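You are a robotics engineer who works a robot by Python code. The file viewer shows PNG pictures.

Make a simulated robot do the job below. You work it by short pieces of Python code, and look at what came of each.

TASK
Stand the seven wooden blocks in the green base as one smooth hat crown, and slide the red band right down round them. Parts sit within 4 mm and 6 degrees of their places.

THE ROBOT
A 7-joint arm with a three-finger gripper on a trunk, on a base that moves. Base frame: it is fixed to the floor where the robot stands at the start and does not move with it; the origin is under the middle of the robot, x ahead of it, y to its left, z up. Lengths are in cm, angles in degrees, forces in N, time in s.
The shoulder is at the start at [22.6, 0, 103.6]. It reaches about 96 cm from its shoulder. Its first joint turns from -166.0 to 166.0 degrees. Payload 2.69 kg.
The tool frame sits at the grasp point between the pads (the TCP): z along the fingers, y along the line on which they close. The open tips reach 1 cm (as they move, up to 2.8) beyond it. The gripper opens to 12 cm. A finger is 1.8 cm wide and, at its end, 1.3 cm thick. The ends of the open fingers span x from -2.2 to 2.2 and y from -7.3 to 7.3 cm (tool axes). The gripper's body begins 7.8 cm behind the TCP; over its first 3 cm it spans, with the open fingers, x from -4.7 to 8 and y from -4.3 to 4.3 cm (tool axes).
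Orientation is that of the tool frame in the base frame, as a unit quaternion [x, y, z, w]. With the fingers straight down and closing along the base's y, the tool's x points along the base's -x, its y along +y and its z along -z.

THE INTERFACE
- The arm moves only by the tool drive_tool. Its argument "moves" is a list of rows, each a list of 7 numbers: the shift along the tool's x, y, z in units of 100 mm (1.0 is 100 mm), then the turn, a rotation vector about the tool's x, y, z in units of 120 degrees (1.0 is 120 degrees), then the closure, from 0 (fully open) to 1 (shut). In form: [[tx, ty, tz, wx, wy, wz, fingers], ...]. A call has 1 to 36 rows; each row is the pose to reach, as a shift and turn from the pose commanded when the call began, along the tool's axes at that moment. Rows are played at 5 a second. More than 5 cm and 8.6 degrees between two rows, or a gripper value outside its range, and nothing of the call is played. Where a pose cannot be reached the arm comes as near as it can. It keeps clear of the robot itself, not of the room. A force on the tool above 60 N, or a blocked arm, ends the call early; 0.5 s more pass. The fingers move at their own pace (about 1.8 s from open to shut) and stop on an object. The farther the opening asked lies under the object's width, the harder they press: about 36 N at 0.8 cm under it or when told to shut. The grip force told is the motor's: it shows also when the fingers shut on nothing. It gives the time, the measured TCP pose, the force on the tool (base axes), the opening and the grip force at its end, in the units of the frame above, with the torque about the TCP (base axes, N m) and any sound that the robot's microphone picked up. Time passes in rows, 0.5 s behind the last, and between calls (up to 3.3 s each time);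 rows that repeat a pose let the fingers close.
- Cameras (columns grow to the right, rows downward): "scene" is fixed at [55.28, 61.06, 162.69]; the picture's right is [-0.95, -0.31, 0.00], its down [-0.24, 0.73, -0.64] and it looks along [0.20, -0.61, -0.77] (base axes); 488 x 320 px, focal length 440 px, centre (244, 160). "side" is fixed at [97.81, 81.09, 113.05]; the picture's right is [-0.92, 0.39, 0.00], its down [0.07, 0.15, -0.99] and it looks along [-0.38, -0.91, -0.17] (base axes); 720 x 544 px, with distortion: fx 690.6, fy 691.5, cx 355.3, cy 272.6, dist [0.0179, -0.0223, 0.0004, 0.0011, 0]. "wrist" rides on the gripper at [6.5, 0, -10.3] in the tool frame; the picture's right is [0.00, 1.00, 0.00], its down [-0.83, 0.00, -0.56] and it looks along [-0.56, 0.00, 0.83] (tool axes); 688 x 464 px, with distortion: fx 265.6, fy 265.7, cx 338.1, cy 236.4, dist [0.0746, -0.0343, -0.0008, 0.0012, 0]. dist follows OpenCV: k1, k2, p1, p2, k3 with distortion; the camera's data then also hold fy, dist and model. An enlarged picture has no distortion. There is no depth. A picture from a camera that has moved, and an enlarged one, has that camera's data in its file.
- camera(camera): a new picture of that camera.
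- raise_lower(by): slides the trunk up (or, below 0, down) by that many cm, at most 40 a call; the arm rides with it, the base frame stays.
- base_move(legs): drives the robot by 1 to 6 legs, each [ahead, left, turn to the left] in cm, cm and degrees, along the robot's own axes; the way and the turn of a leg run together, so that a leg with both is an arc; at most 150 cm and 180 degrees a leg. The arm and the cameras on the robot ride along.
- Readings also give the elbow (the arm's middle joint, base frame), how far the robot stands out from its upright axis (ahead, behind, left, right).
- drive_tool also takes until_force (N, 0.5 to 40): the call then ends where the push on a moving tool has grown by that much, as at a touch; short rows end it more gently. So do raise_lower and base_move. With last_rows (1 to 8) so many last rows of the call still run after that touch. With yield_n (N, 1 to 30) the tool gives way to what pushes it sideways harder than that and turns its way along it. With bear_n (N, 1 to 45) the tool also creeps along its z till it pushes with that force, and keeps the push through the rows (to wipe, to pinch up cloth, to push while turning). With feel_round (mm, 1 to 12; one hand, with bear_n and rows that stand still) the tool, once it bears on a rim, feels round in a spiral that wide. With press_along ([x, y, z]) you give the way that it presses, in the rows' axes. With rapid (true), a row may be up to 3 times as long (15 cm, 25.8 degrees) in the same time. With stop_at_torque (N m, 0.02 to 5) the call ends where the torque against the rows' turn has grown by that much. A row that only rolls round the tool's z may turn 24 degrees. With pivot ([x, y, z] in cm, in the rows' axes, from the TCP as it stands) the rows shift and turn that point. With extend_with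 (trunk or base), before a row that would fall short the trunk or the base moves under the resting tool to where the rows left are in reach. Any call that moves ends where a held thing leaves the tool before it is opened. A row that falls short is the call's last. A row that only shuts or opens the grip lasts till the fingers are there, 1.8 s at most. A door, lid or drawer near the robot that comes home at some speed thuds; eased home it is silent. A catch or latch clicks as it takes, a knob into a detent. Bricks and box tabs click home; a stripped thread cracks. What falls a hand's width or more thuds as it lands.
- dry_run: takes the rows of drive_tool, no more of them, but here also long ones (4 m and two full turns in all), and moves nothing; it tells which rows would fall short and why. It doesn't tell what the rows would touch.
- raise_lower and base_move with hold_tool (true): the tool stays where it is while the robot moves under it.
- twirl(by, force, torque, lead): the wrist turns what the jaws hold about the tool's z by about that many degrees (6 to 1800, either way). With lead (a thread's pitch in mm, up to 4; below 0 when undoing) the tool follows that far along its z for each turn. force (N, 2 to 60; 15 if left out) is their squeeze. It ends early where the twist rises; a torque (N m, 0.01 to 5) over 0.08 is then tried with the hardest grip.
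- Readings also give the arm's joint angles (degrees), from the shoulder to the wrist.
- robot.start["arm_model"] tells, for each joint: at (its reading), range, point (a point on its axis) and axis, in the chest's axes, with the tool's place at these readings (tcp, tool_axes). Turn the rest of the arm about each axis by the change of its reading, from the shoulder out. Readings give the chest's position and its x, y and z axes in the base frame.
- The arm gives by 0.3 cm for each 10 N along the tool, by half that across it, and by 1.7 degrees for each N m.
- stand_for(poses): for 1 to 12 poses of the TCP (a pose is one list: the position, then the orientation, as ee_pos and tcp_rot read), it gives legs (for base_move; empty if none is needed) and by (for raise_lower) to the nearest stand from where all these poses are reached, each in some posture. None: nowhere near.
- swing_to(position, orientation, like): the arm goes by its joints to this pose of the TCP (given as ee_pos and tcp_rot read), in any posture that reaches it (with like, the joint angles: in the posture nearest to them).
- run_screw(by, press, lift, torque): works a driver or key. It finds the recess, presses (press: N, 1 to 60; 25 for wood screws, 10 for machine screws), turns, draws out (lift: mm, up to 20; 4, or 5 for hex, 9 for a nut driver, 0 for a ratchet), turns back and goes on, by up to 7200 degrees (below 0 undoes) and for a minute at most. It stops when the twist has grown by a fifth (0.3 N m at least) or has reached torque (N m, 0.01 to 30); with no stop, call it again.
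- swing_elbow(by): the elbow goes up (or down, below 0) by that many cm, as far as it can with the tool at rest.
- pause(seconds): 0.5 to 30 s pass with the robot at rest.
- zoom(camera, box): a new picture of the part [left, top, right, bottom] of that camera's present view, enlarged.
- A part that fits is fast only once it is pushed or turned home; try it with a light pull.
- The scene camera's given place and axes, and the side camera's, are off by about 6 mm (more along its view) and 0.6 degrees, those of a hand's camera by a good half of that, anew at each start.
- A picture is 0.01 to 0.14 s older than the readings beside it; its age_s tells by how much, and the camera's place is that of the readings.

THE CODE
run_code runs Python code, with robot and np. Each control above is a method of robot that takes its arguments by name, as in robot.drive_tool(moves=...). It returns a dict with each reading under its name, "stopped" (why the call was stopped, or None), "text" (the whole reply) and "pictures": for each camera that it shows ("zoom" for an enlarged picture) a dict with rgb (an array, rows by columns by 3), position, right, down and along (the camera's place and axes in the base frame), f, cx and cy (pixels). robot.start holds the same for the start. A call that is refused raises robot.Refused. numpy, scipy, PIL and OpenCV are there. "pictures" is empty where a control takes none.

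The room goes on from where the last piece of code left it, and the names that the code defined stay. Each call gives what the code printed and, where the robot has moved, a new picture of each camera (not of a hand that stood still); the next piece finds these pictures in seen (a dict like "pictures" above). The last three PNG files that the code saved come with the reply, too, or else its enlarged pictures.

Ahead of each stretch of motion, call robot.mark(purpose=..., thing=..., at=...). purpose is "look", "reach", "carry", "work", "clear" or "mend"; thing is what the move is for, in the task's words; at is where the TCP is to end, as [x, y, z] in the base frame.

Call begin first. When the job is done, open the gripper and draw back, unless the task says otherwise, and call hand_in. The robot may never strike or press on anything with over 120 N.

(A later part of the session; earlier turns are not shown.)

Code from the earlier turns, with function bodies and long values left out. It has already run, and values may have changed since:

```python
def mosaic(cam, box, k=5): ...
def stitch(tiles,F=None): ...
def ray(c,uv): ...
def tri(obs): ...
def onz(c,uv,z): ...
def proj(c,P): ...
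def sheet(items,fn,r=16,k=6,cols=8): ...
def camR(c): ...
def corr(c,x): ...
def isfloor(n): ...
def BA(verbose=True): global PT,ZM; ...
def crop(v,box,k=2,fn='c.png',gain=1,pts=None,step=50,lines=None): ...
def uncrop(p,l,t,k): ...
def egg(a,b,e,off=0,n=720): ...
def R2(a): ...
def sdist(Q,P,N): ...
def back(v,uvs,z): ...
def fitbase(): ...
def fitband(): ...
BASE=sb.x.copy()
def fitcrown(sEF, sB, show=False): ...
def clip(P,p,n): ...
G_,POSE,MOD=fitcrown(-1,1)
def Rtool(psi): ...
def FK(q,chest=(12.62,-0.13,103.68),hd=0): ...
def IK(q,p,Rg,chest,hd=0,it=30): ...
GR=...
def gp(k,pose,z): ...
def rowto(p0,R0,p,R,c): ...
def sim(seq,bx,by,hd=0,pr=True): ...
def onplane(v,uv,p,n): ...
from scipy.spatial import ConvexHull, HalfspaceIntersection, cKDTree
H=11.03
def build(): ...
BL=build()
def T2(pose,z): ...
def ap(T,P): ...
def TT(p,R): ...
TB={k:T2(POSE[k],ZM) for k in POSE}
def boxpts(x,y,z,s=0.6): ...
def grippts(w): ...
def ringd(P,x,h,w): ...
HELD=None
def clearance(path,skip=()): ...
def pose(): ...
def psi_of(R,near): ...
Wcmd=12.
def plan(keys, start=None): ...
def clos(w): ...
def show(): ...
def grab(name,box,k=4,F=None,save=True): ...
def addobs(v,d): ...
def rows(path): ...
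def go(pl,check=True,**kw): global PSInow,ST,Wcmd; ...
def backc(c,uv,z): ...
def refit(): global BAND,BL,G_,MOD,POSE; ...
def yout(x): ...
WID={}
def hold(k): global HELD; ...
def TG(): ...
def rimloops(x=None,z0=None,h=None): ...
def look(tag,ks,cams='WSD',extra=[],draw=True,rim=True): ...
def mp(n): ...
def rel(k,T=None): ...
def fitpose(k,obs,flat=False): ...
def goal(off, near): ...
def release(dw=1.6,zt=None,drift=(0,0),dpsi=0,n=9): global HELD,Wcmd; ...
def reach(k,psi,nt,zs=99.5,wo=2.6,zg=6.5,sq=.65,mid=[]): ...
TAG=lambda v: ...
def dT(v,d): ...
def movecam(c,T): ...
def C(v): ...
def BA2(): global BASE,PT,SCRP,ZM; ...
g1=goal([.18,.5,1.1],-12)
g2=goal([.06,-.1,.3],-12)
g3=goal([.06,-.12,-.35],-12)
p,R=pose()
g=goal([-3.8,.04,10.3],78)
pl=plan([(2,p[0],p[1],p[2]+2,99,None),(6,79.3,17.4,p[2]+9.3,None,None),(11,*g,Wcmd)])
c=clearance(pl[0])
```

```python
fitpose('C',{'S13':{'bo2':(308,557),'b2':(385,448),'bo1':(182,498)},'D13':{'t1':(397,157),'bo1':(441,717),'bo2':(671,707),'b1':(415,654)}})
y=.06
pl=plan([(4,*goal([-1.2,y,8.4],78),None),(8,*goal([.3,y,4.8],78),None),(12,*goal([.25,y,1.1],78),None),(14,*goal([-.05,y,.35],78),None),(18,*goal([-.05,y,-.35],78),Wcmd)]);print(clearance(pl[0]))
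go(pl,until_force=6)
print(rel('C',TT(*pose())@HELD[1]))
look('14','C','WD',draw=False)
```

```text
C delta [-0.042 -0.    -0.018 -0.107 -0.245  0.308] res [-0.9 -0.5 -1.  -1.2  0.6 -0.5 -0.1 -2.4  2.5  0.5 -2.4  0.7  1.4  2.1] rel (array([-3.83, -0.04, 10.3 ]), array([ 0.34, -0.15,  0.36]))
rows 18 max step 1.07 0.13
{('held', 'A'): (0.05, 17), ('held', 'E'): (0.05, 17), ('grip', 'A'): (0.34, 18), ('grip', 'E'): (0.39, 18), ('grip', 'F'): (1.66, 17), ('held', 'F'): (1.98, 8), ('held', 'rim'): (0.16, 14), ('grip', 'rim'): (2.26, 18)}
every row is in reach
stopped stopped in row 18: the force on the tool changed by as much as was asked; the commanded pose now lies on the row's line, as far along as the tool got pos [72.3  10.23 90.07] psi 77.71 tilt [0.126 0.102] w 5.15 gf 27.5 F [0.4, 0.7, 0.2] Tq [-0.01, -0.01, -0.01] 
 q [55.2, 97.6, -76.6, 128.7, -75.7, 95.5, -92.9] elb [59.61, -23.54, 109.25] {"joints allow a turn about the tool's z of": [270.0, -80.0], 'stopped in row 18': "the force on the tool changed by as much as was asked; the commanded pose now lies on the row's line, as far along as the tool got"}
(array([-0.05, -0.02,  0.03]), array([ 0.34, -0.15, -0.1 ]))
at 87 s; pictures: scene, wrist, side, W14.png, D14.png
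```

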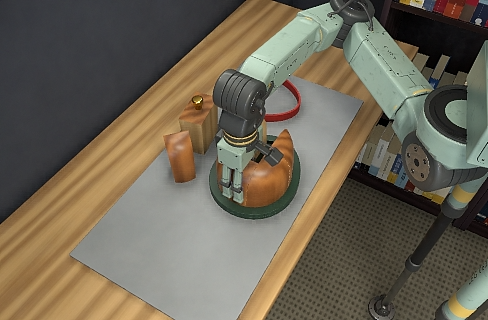

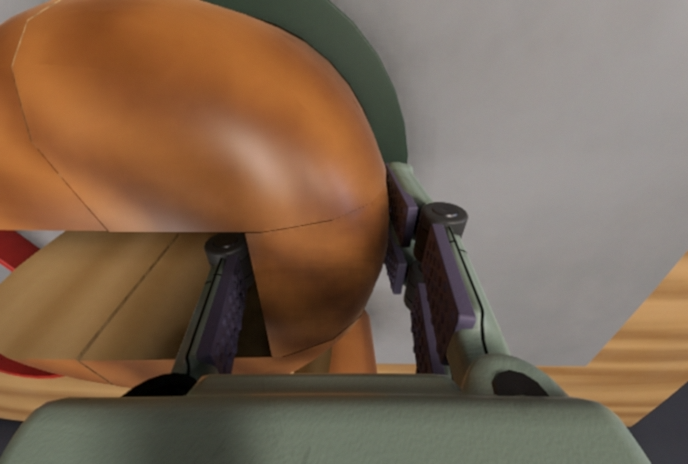

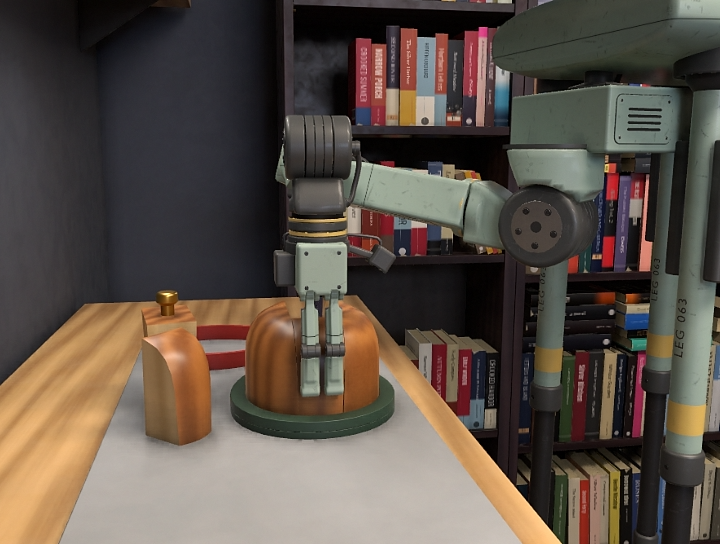

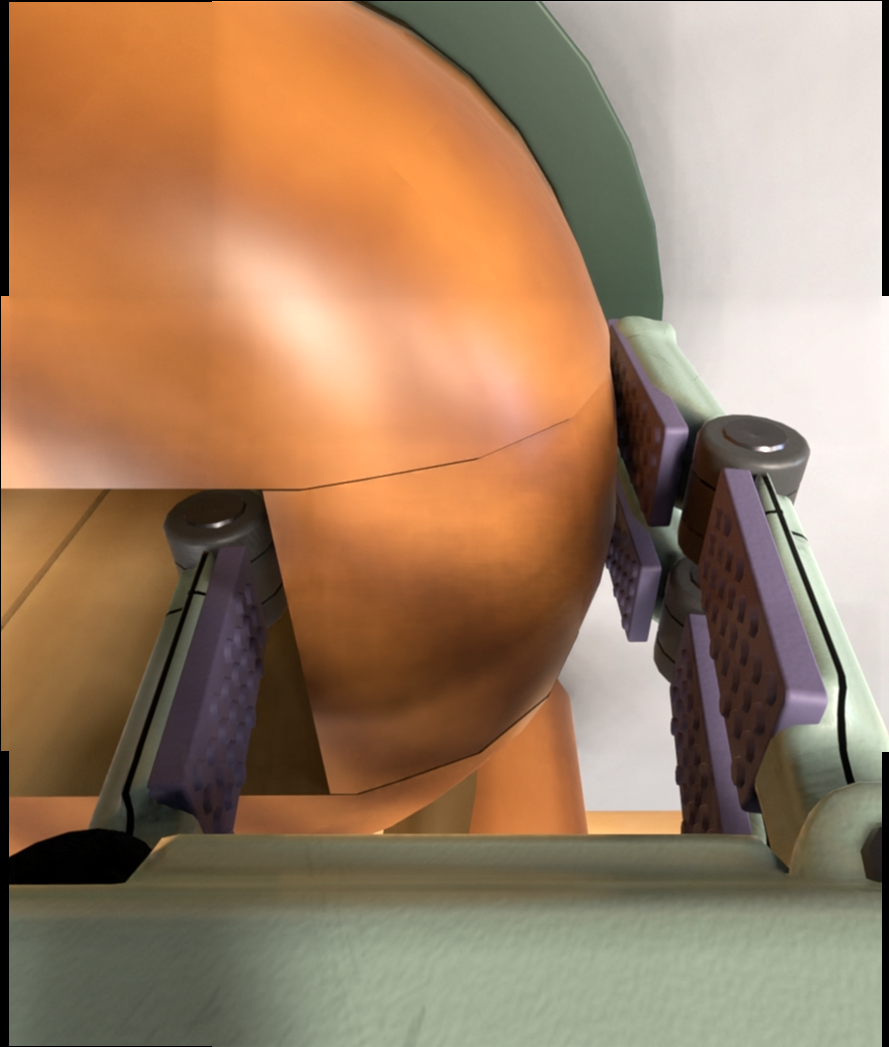

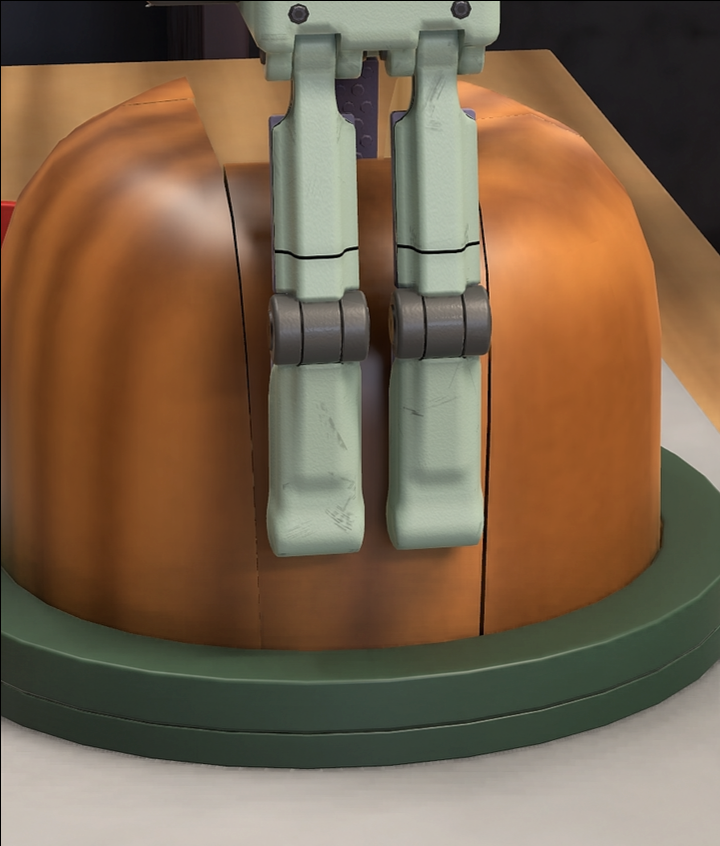

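```python
t=np.linspace(0,2*np.pi,16,endpoint=False);kv=np.vstack([np.c_[G_[6]+1.32*np.cos(t),1.32*np.sin(t),np.full(16,z)] for z in(11,13.9)])
BL['N']=dict(v=kv,eq=ConvexHull(kv).equations,pts=kv,loops=[]);TB['N']=TB['K']
pl=release(drift=(1,-.1),dpsi=2)
robot.mark(purpose='clear',thing='blunt end block',at=list(pl[0][-1][0]))
go(pl)
pl=reach('B',124,9,zs=99.3,wo=2.2)
print(robot.dry_run(moves=rows(pl[0]))['text'])
```

```text
rows 9 max step 2.25 1.0
{('grip', 'A'): (0.44, 1), ('grip', 'C'): (0.12, 1), ('grip', 'E'): (0.33, 1), ('grip', 'F'): (1.57, 1)}
every row is in reach
stopped None pos [73.37 10.27 98.64] psi 79.56 tilt [-0.467 -0.072] w 7.07 gf 0.0 F [0.6, 0.1, -0.3] Tq [0.0, -0.01, -0.01] 
 q [54.7, 106.6, -68.6, 120.7, -64.2, 99.2, -98.5] elb [58.76, -22.15, 115.27] {"joints allow a turn about the tool's z of": [280.0, -80.0]}
rows 18 max step 2.35 6.6
{('grip', 'A'): (1.63, 1), ('grip', 'C'): (1.63, 1), ('grip', 'B'): (0.56, 14), ('grip', 'K'): (0.87, 12)}
every row is in reach
at 90 s; pictures: scene, wrist, side
```

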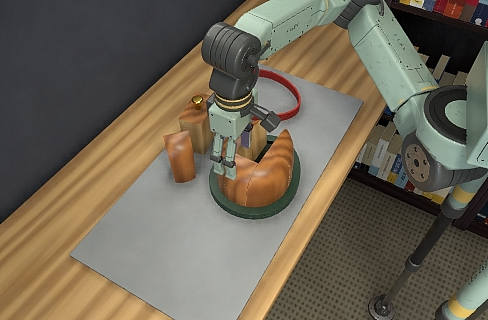

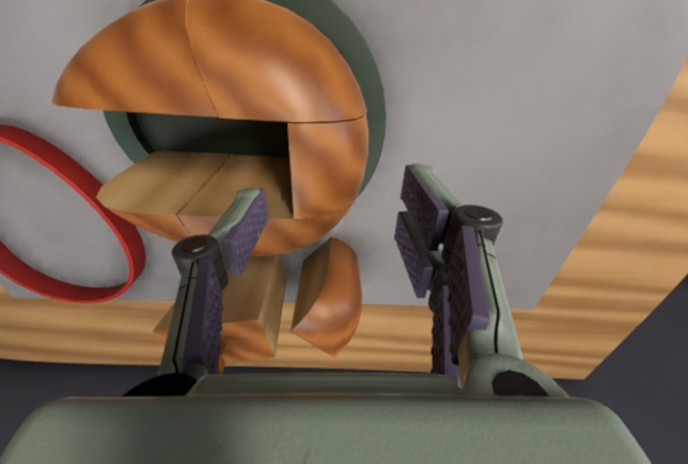

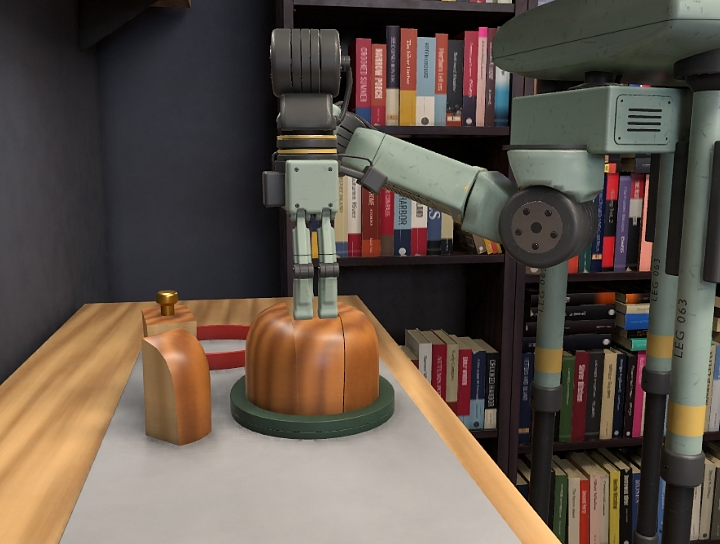

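```python
robot.mark(purpose='reach',thing='pointed end block',at=list(pl[0][-1][0]))
go(pl,check=False)
look('15','B','W')
hold('B')
p,R=pose();g=goal([3.6,-.05,10.9],-102);print(g)
pl=plan([(2,p[0],p[1],p[2]+2.5,psi_of(R,124),None),(4,None,None,None,114,None),(7,p[0]-1,p[1]+.3,p[2]+13,None,None),(11,None,None,p[2]+14.6,None,None),(16,79.5,2,None,None,None),(27,None,None,p[2]+14.2,None,None),(31,g[0],g[1],None,g[3]+10,None),(33,*g,Wcmd)])
print(clearance(pl[0]));print(robot.dry_run(moves=rows(pl[0]))['text'])
```

```text
stopped None pos [87.28  7.3  89.3 ] psi 124.8 tilt [ 0.178 -0.184] w 5.5 gf 27.1 F [-0.2, -0.2, 0.0] Tq [-0.01, -0.03, -0.01] 
 q [46.7, 96.5, -81.8, 100.4, -82.3, 96.7, -160.2] elb [63.45, -19.79, 108.26] {"joints allow a turn about the tool's z of": [340.0, -10.0]}
(68.71046009585685, -6.734869806825084, 101.00212938512806, -101.94539043206028)
rows 33 max step 2.6 8.51
{('grip', 'K'): (1.36, 3), ('held', 'K'): (2.26, 2), ('held', 'A'): (2.41, 26), ('held', 'G'): (0.79, 32), ('held', 'F'): (0.83, 33)}
every row is in reach
at 95 s; pictures: scene, wrist, side, W15.png
```

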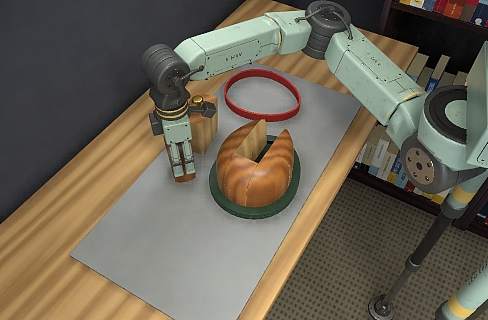

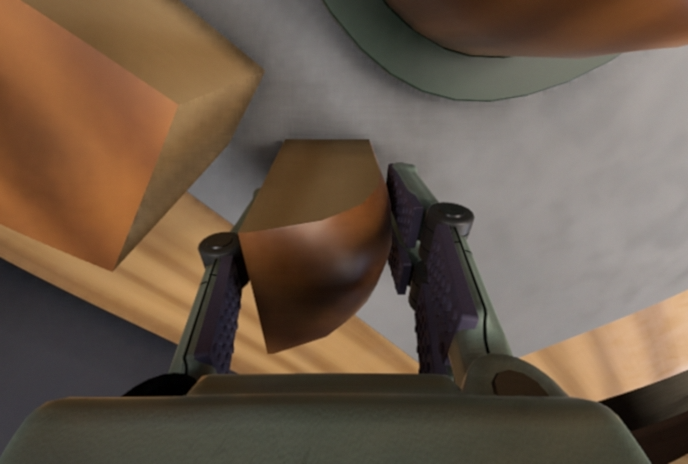

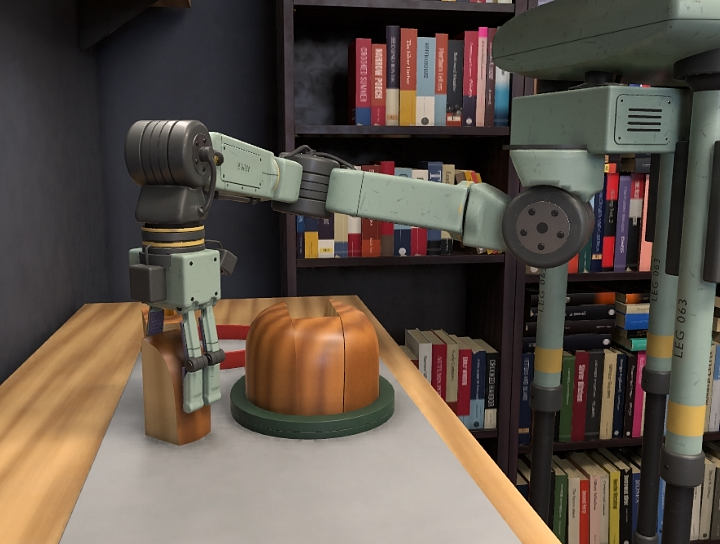

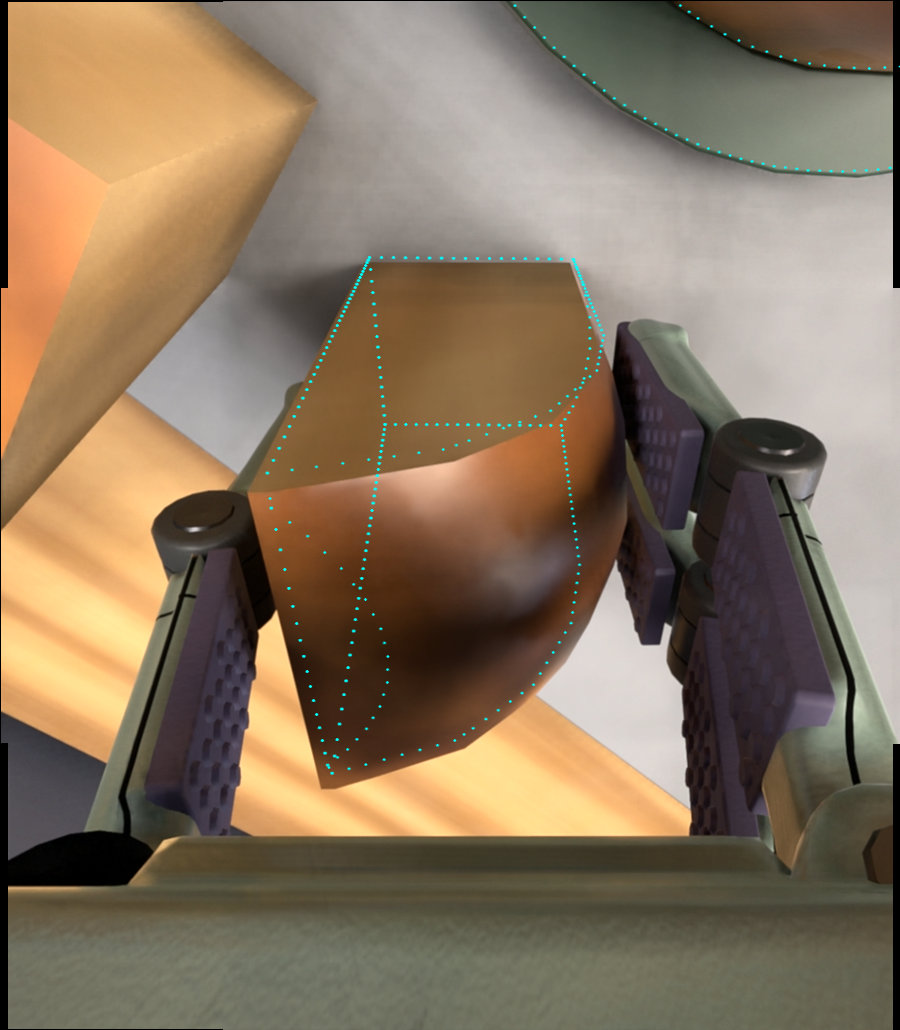

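```python
robot.mark(purpose='carry',thing='pointed end block',at=list(goal([0,0,0],-102)[:3]))
go(pl,check=False)
look('16','BFG')
```

```text
stopped None pos [ 68.56  -6.7  100.84] psi -102.06 tilt [0.012 0.114] w 5.5 gf 27.1 F [0.3, 0.5, -1.0] Tq [0.0, 0.0, -0.01] 
 q [88.0, 110.5, -64.0, 125.0, -58.2, 97.6, 56.0] elb [40.62, -29.06, 117.68] {"joints allow a turn about the tool's z of": [10.0, -230.0]}
at 102 s; pictures: scene, wrist, side, W16.png, S16.png, D16.png
```

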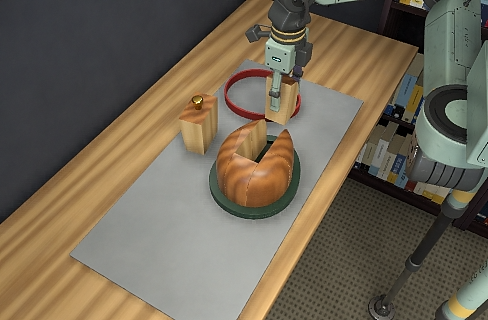

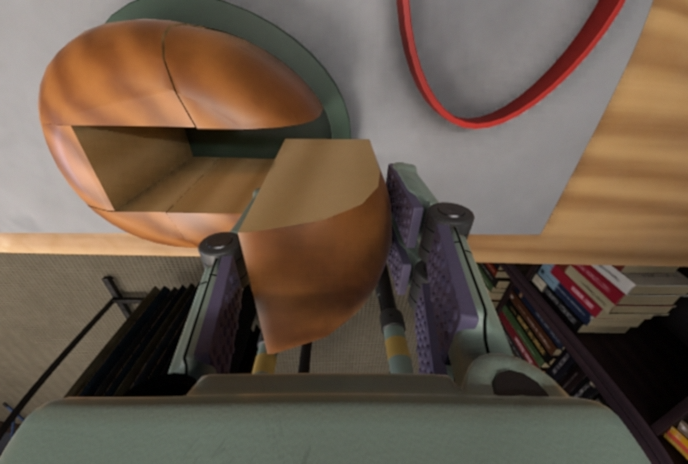

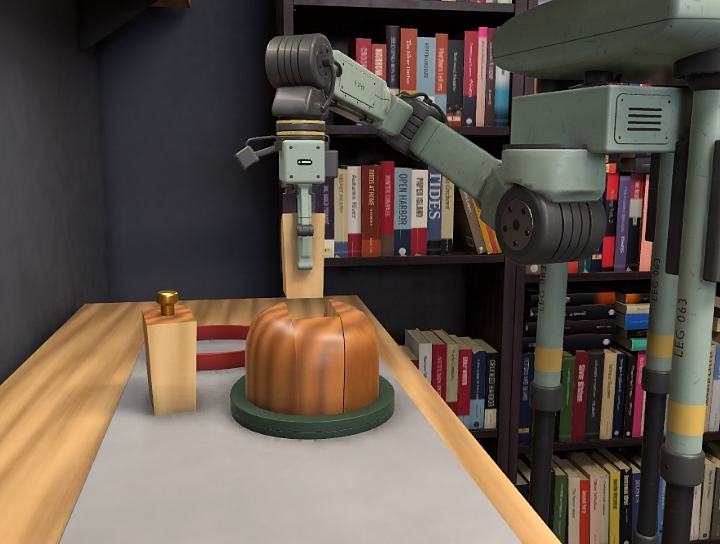

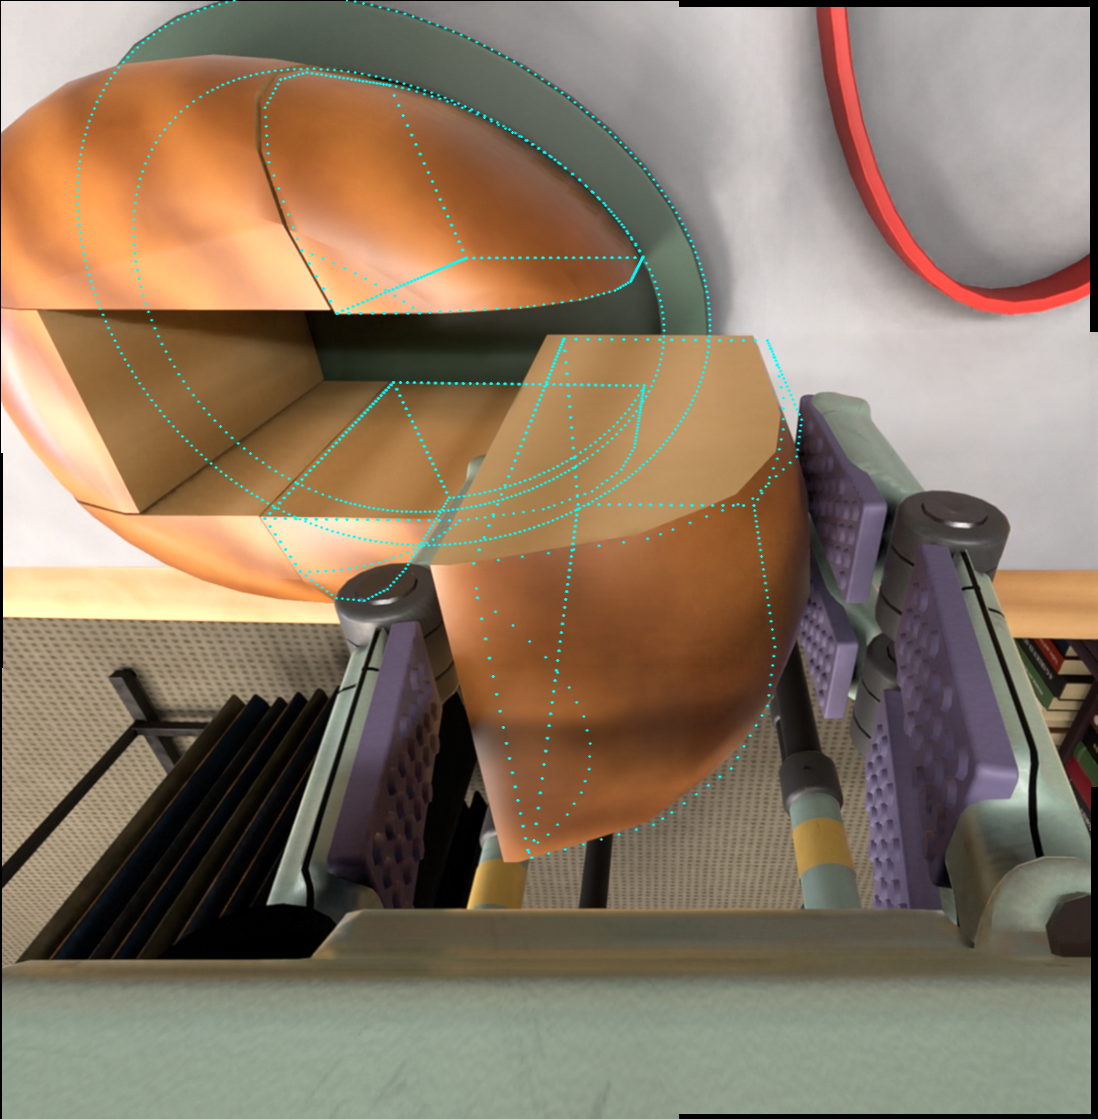

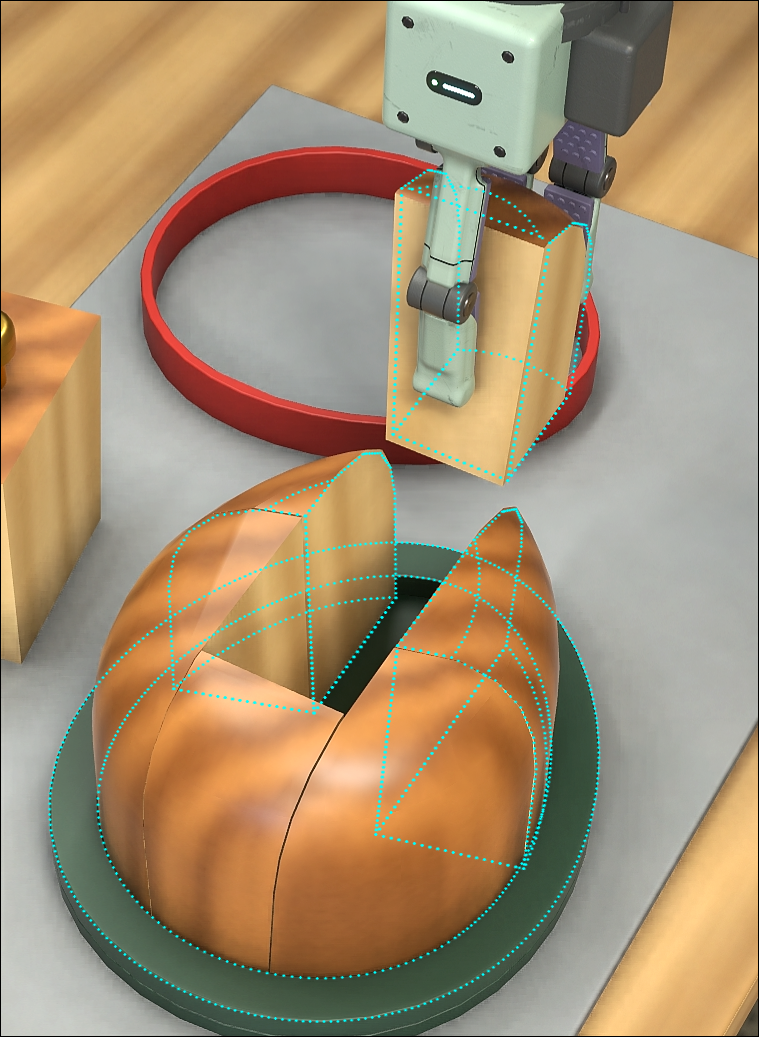

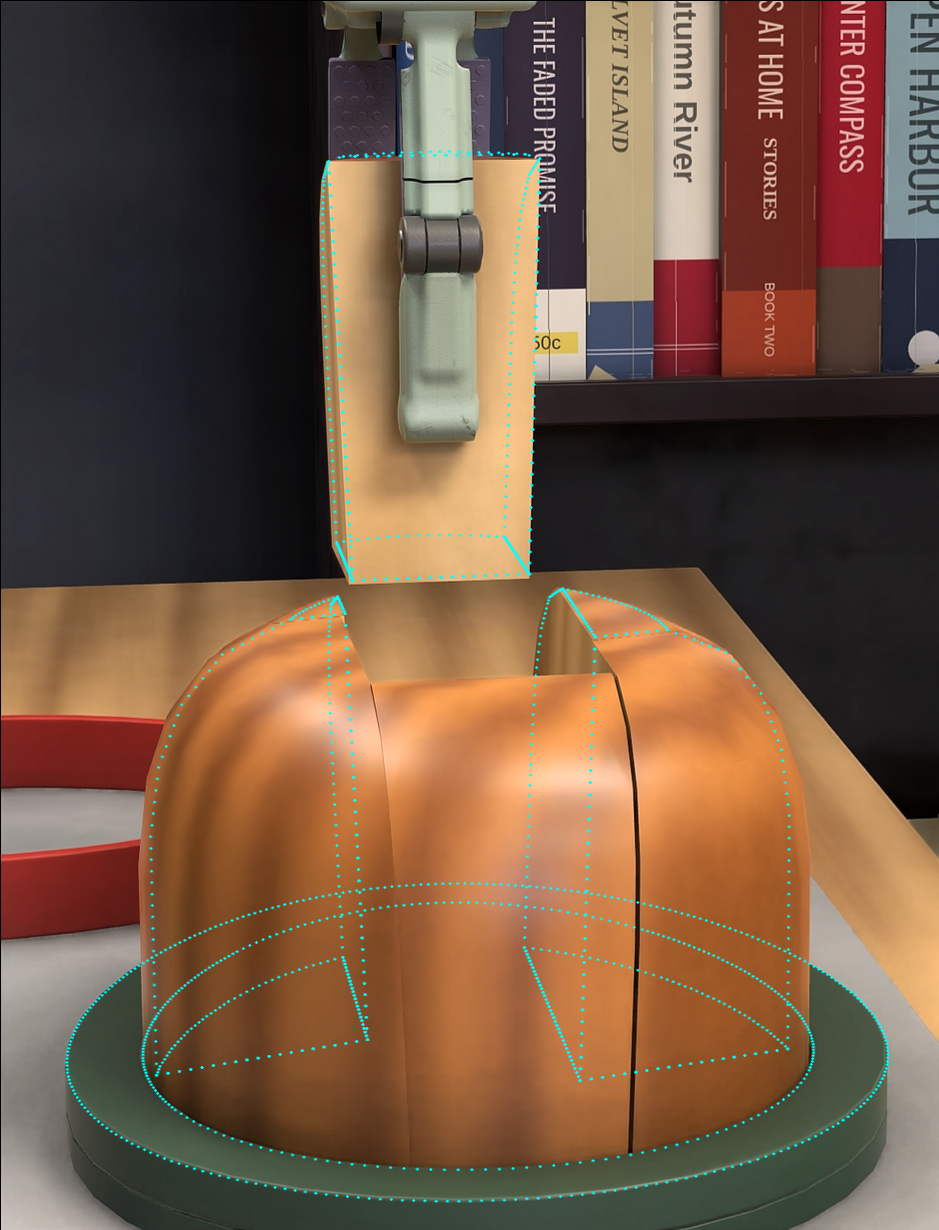

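```python
fitpose('C',{'S16':{'t1':(203,651),'t2':(343,714)},'D16':{'t1':(372,685),'t2':(611,674)}},True)
fitpose('B',{'S16':{'b2':(386,439),'b1':(502,486),'t2':(395,193),'t1':(542,249),'bo1':(567,394)},'D16':{'b2':(349,584),'b1':(529,578),'t2':(328,161),'t1':(539,160),'bo2':(333,546)},'W16':{'b2':(547,335),'bo2':(753,336)}})
y=-.05
pl=plan([(4,*goal([1.1,y,8.8],-102),None),(8,*goal([-.35,y,4.9],-102),None),(12,*goal([-.3,y,1.1],-102),None),(14,*goal([.08,y,.35],-102),None),(18,*goal([.08,y,-.35],-102),Wcmd)]);print(clearance(pl[0]))
go(pl,until_force=6)
print(rel('B',TT(*pose())@HELD[1]))
look('17','BFG','WS',draw=False)
```

```text
C delta [-0.062  0.062 -0.026 -0.008  0.025 -0.064] res [-2.3  0.2 -0.3  0.6 -0.1 -3.9  1.2 -2.6] rel (array([-0.11,  0.04, -0.03]), array([-0.01,  0.02, -0.17]))
B delta [-0.308  0.073 -0.055  0.136 -0.843  0.212] res [ 1.6  0.   0.3 -0.7 -0.7  0.3  0.9 -0.7 -2.3  2.1  1.2  1.2 -1.7  1.3 -0.7 -0.1  0.6 -1.4  0.5 -1.7  1.4 -0.1  1.   0. ] rel (array([ 3.35, -0.12, 10.68]), array([ 0.16, -0.98,  0.1 ]))
rows 18 max step 1.14 0.03
{('held', 'F'): (0.07, 17), ('held', 'G'): (0.09, 18), ('grip', 'A'): (1.72, 18), ('grip', 'F'): (0.44, 13), ('grip', 'G'): (0.46, 14), ('held', 'A'): (1.06, 8), ('held', 'rim'): (0.13, 18), ('grip', 'rim'): (2.4, 18)}
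every row is in reach
stopped stopped in row 18: the force on the tool changed by as much as was asked; the commanded pose now lies on the row's line, as far along as the tool got pos [69.38 -3.5  90.09] psi -101.93 tilt [0.024 0.228] w 5.5 gf 26.9 F [0.7, -0.2, -1.0] Tq [0.01, 0.01, 0.03] 
 q [82.6, 107.1, -78.9, 133.1, -70.0, 86.0, 63.3] elb [44.32, -29.41, 115.03] {"joints allow a turn about the tool's z of": [40.0, -240.0], 'stopped in row 18': "the force on the tool changed by as much as was asked; the commanded pose now lies on the row's line, as far along as the tool got"}
(array([ 0.04,  0.01, -0.07]), array([ 0.15, -0.87,  0.22]))
at 108 s; pictures: scene, wrist, side, W17.png, S17.png
```

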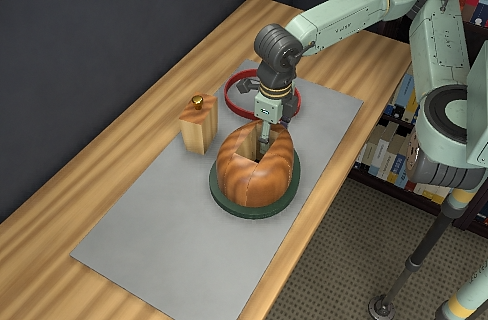

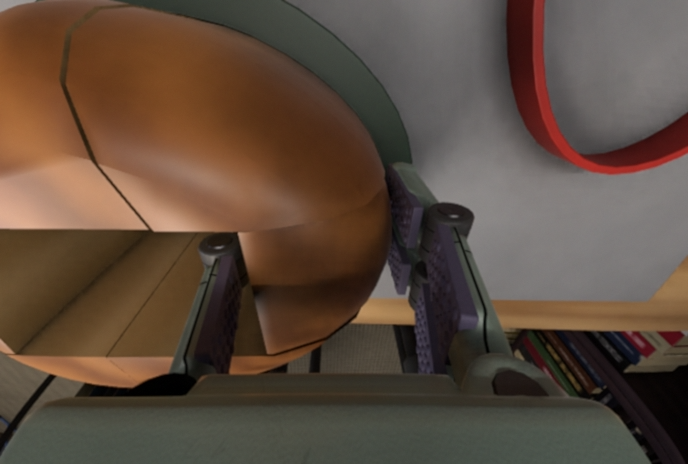

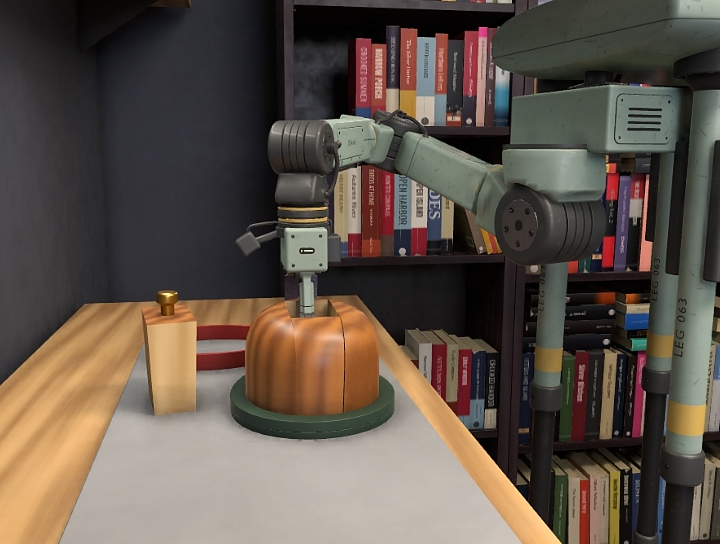

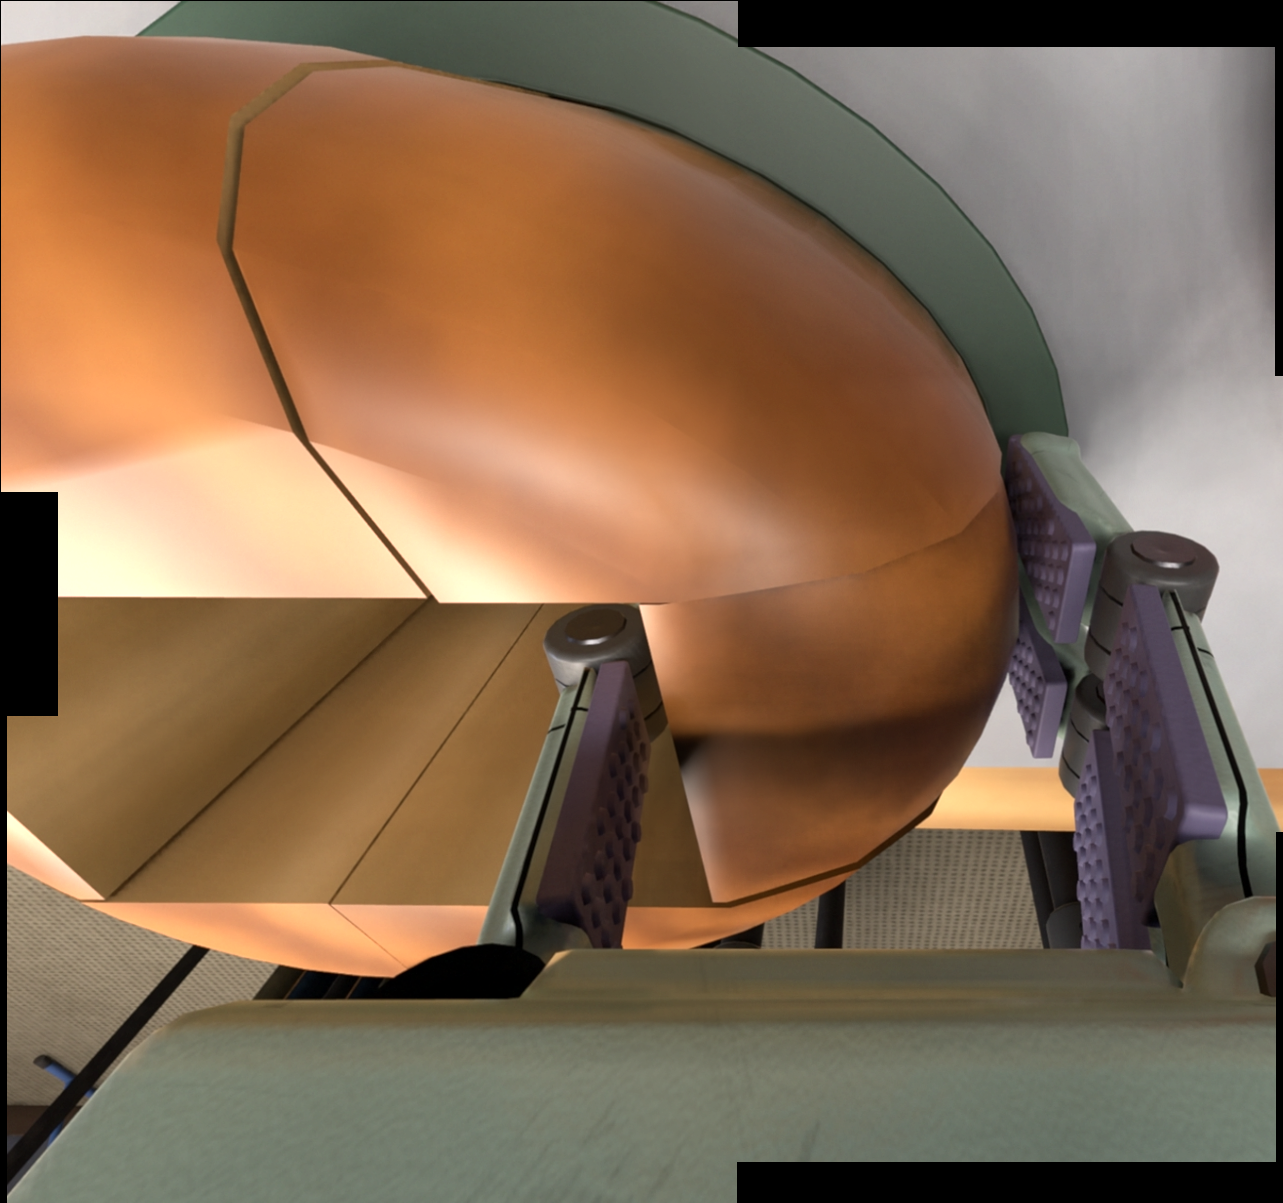

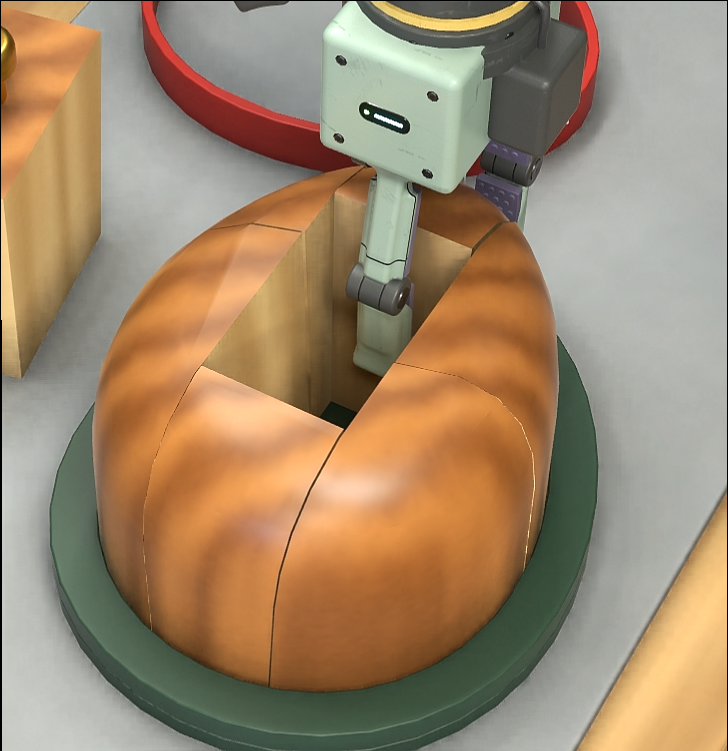

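```python
pl=release(drift=(1,0),dpsi=0,zt=99.3)
robot.mark(purpose='clear',thing='pointed end block',at=list(pl[0][-1][0]))
go(pl)
def circ(T,x,r,z): t=np.linspace(0,2*np.pi,25);return ap(T,np.c_[x+r*np.cos(t),r*np.sin(t),np.full(25,z)])
ex=[circ(TB['K'],G_[6],.8,H),circ(TB['K'],G_[6],1.3,12.75),circ(TB['K'],G_[6],.95,13.85)]
grab('S18',[160,85,241.33,160],6,save=False);grab('D18',[110,280,230,425],6,save=False);grab('W18',[0,0,688,330],2.5,660)
L=[ap(TB['K'],l) for l in BL['K']['loops']]+ex
P=np.vstack([np.linspace(a,b,int(np.linalg.norm(a-b)/.4)+2)[:-1] for l in L for a,b in zip(l[:-1],l[1:])])
crop('S18',(90,30,370,440),3,'c1.png',1.1,pts=P);crop('D18',(140,30,580,840),1.6,'c2.png',1.1,pts=P)
```

```text
rows 9 max step 2.47 0.0
{('grip', 'A'): (1.63, 8), ('grip', 'B'): (0.14, 1), ('grip', 'F'): (0.71, 1), ('grip', 'G'): (0.7, 1)}
every row is in reach
stopped None pos [70.54 -3.41 99.41] psi -101.93 tilt [ 0.192 -0.366] w 7.39 gf 0.0 F [-0.1, -0.2, -0.1] Tq [0.03, 0.05, -0.01] 
 q [82.0, 112.8, -67.9, 124.9, -59.2, 93.7, 60.2] elb [44.43, -28.33, 118.6] {"joints allow a turn about the tool's z of": [0.0, -240.0]}
at 111 s; pictures: scene, wrist, side, W18.png, c1.png, c2.png
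```

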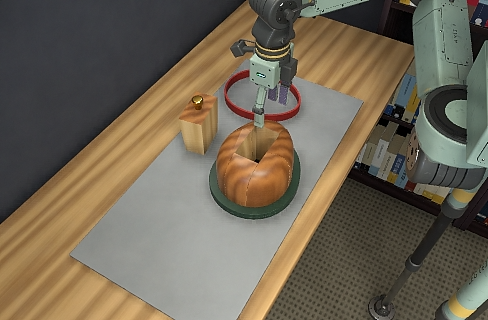

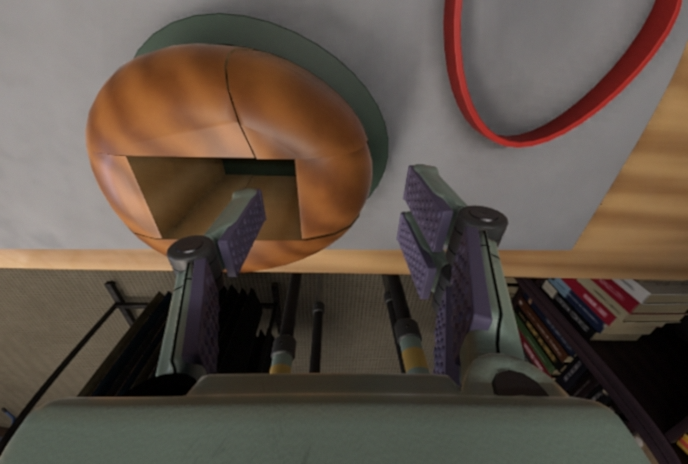

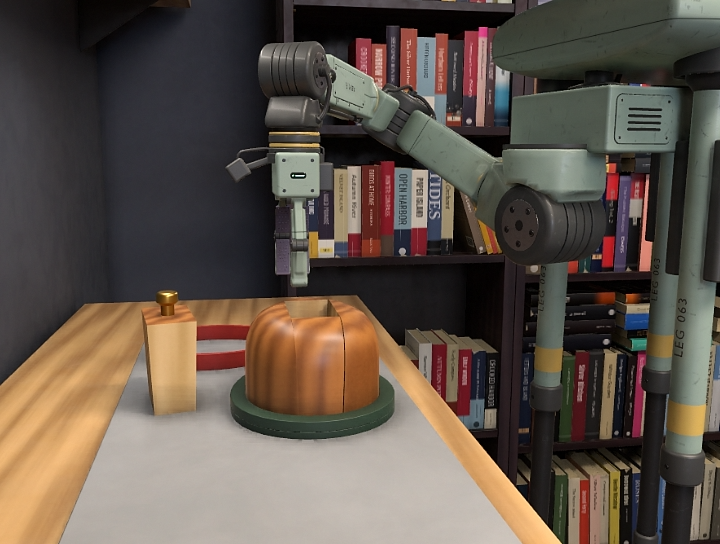

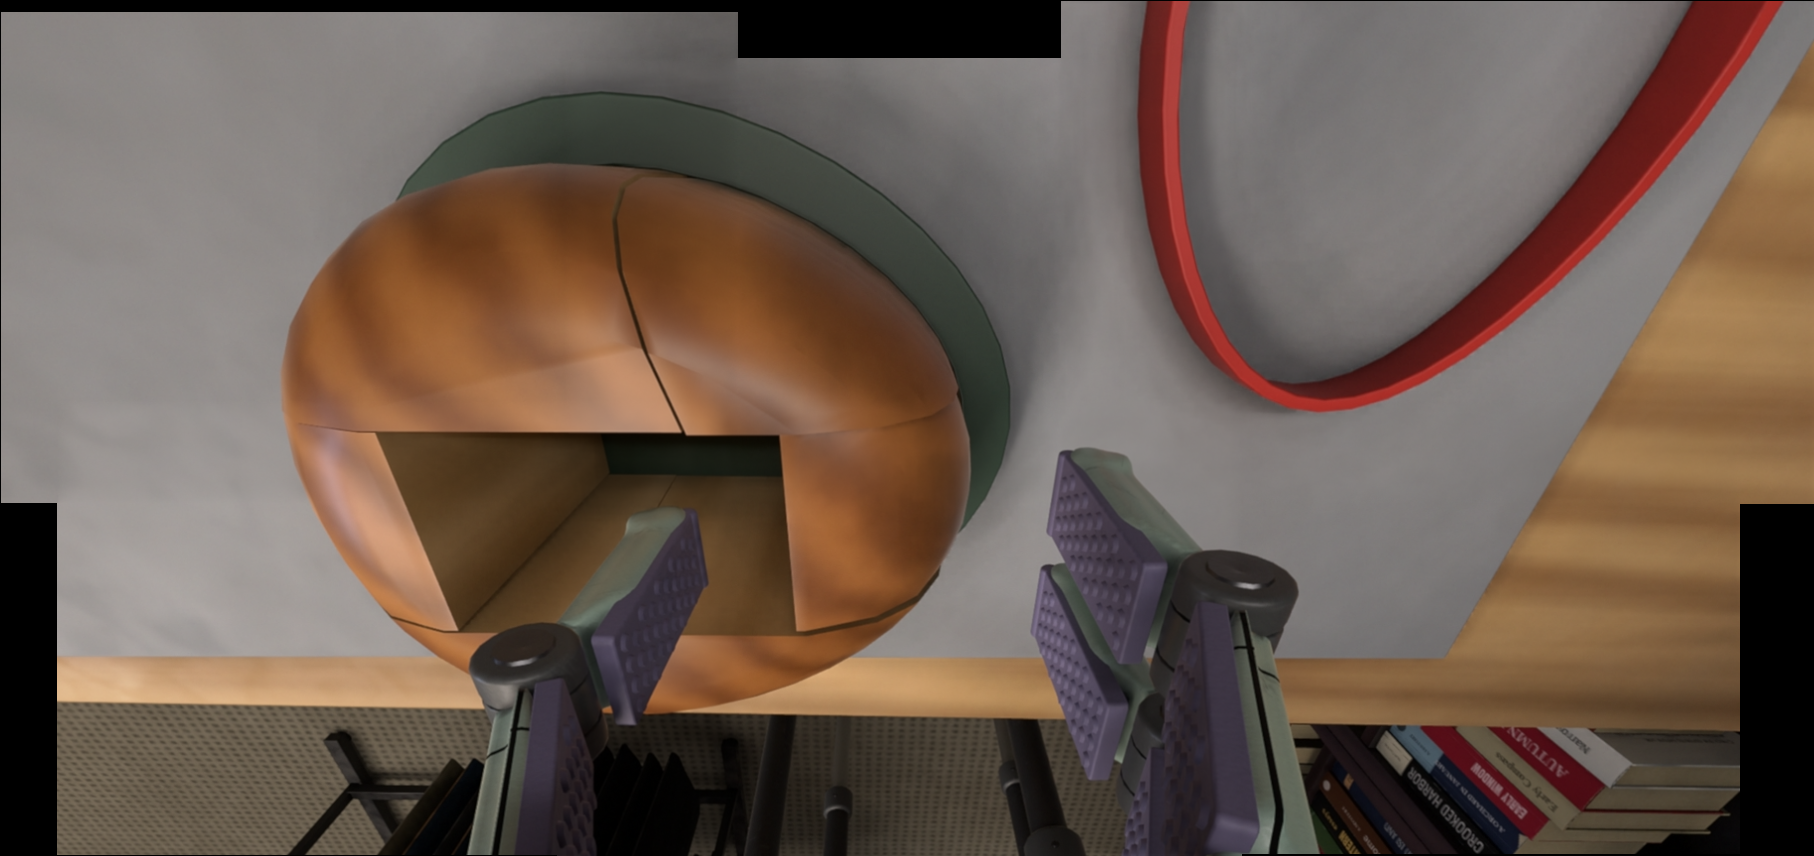

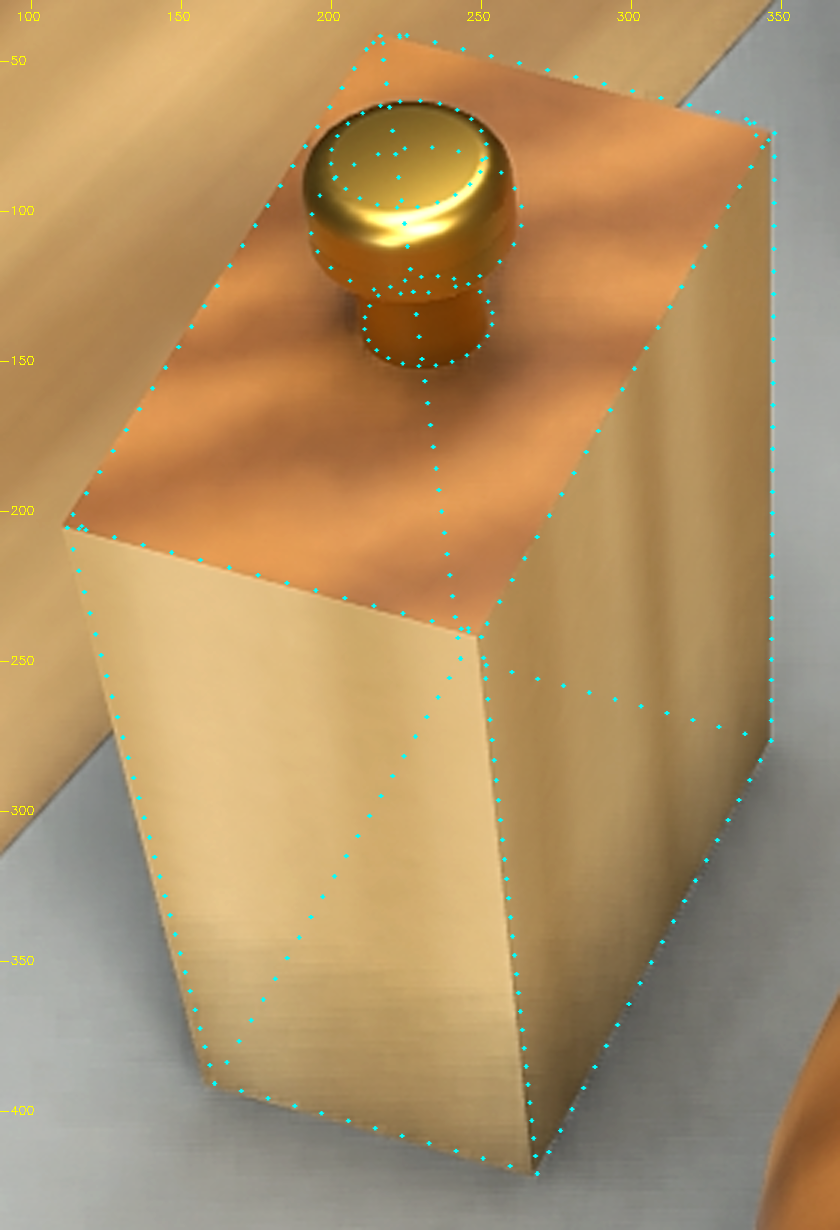

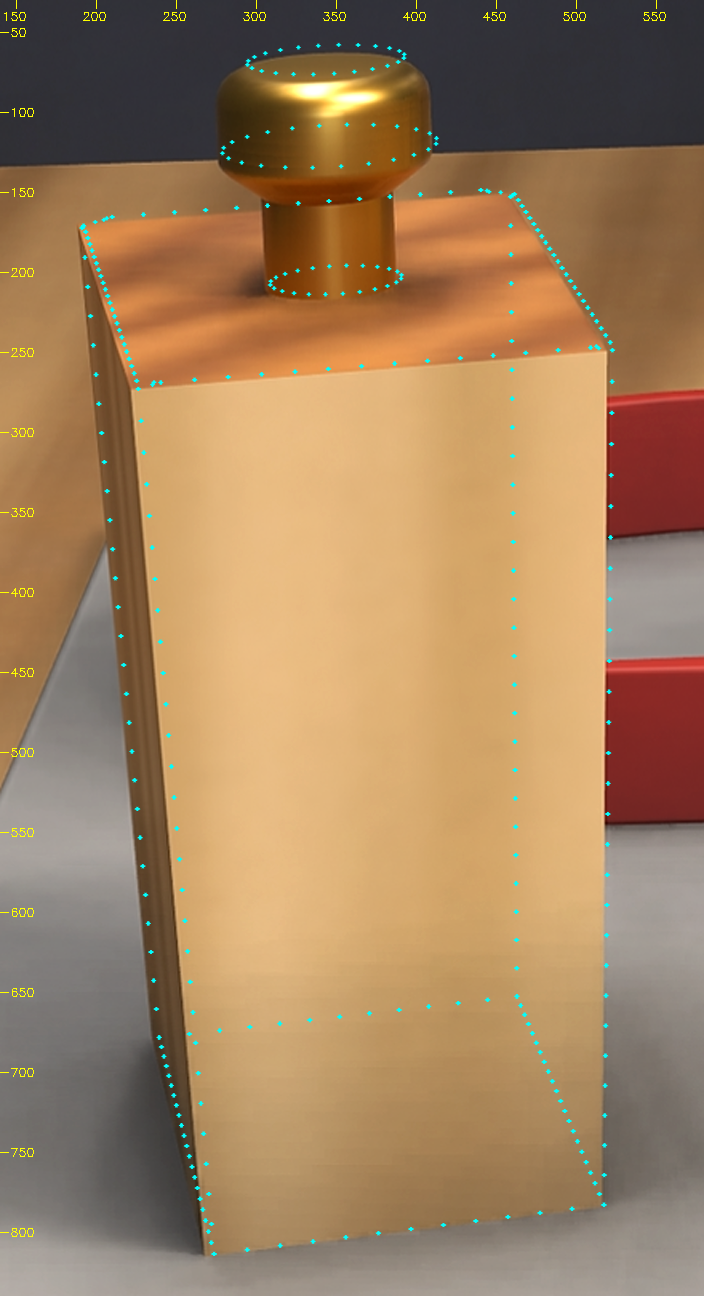

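```python
GR['K']=((G_[6],0),0);WID['K']=2.53
pg,ps=gp('K',POSE['K'],ZM+14.3);pg[0]+=.04
pl=plan([(4,None,None,101,None,None),(7,None,None,100.2,None,None),(8,pg[0],pg[1],None,ps,5),(11,*pg,ps,3.6),(14,*pg,ps,1.7),(15,*pg,ps,1.7)]);print(clearance(pl[0][:11]))
pk,_=gp('K',BASE[:3],ZM+.8+14.3+12.3)
chk=pl[0]+[(pg+[0,0,13.3],Rtool(ps),1.7),(pk,Rtool(-102),1.7),(pk-[0,0,12.3],Rtool(-102),1.7)]
d=robot.dry_run(moves=rows(chk));print(d['text'])
assert 'every row' in d['text']
robot.mark(purpose='reach',thing='key block with the knob',at=list(pg))
go(pl)
look('19','K')
```

```text
rows 15 max step 3.0 1.84
{('grip', 'N'): (0.48, 11), ('grip', 'K'): (0.51, 11)}
every row is in reach
every row is in reach
stopped None pos [86.6  -3.15 96.96] psi -92.29 tilt [-0.002 -0.115] w 2.51 gf 34.0 F [0.0, 0.5, 0.1] Tq [-0.04, 0.01, -0.02] 
 q [59.2, 110.2, -82.9, 96.3, -69.1, 94.4, 41.4] elb [56.49, -23.35, 116.56] {"joints allow a turn about the tool's z of": [130.0, -210.0]}
at 115 s; pictures: scene, wrist, side, W19.png, S19.png, D19.png
```

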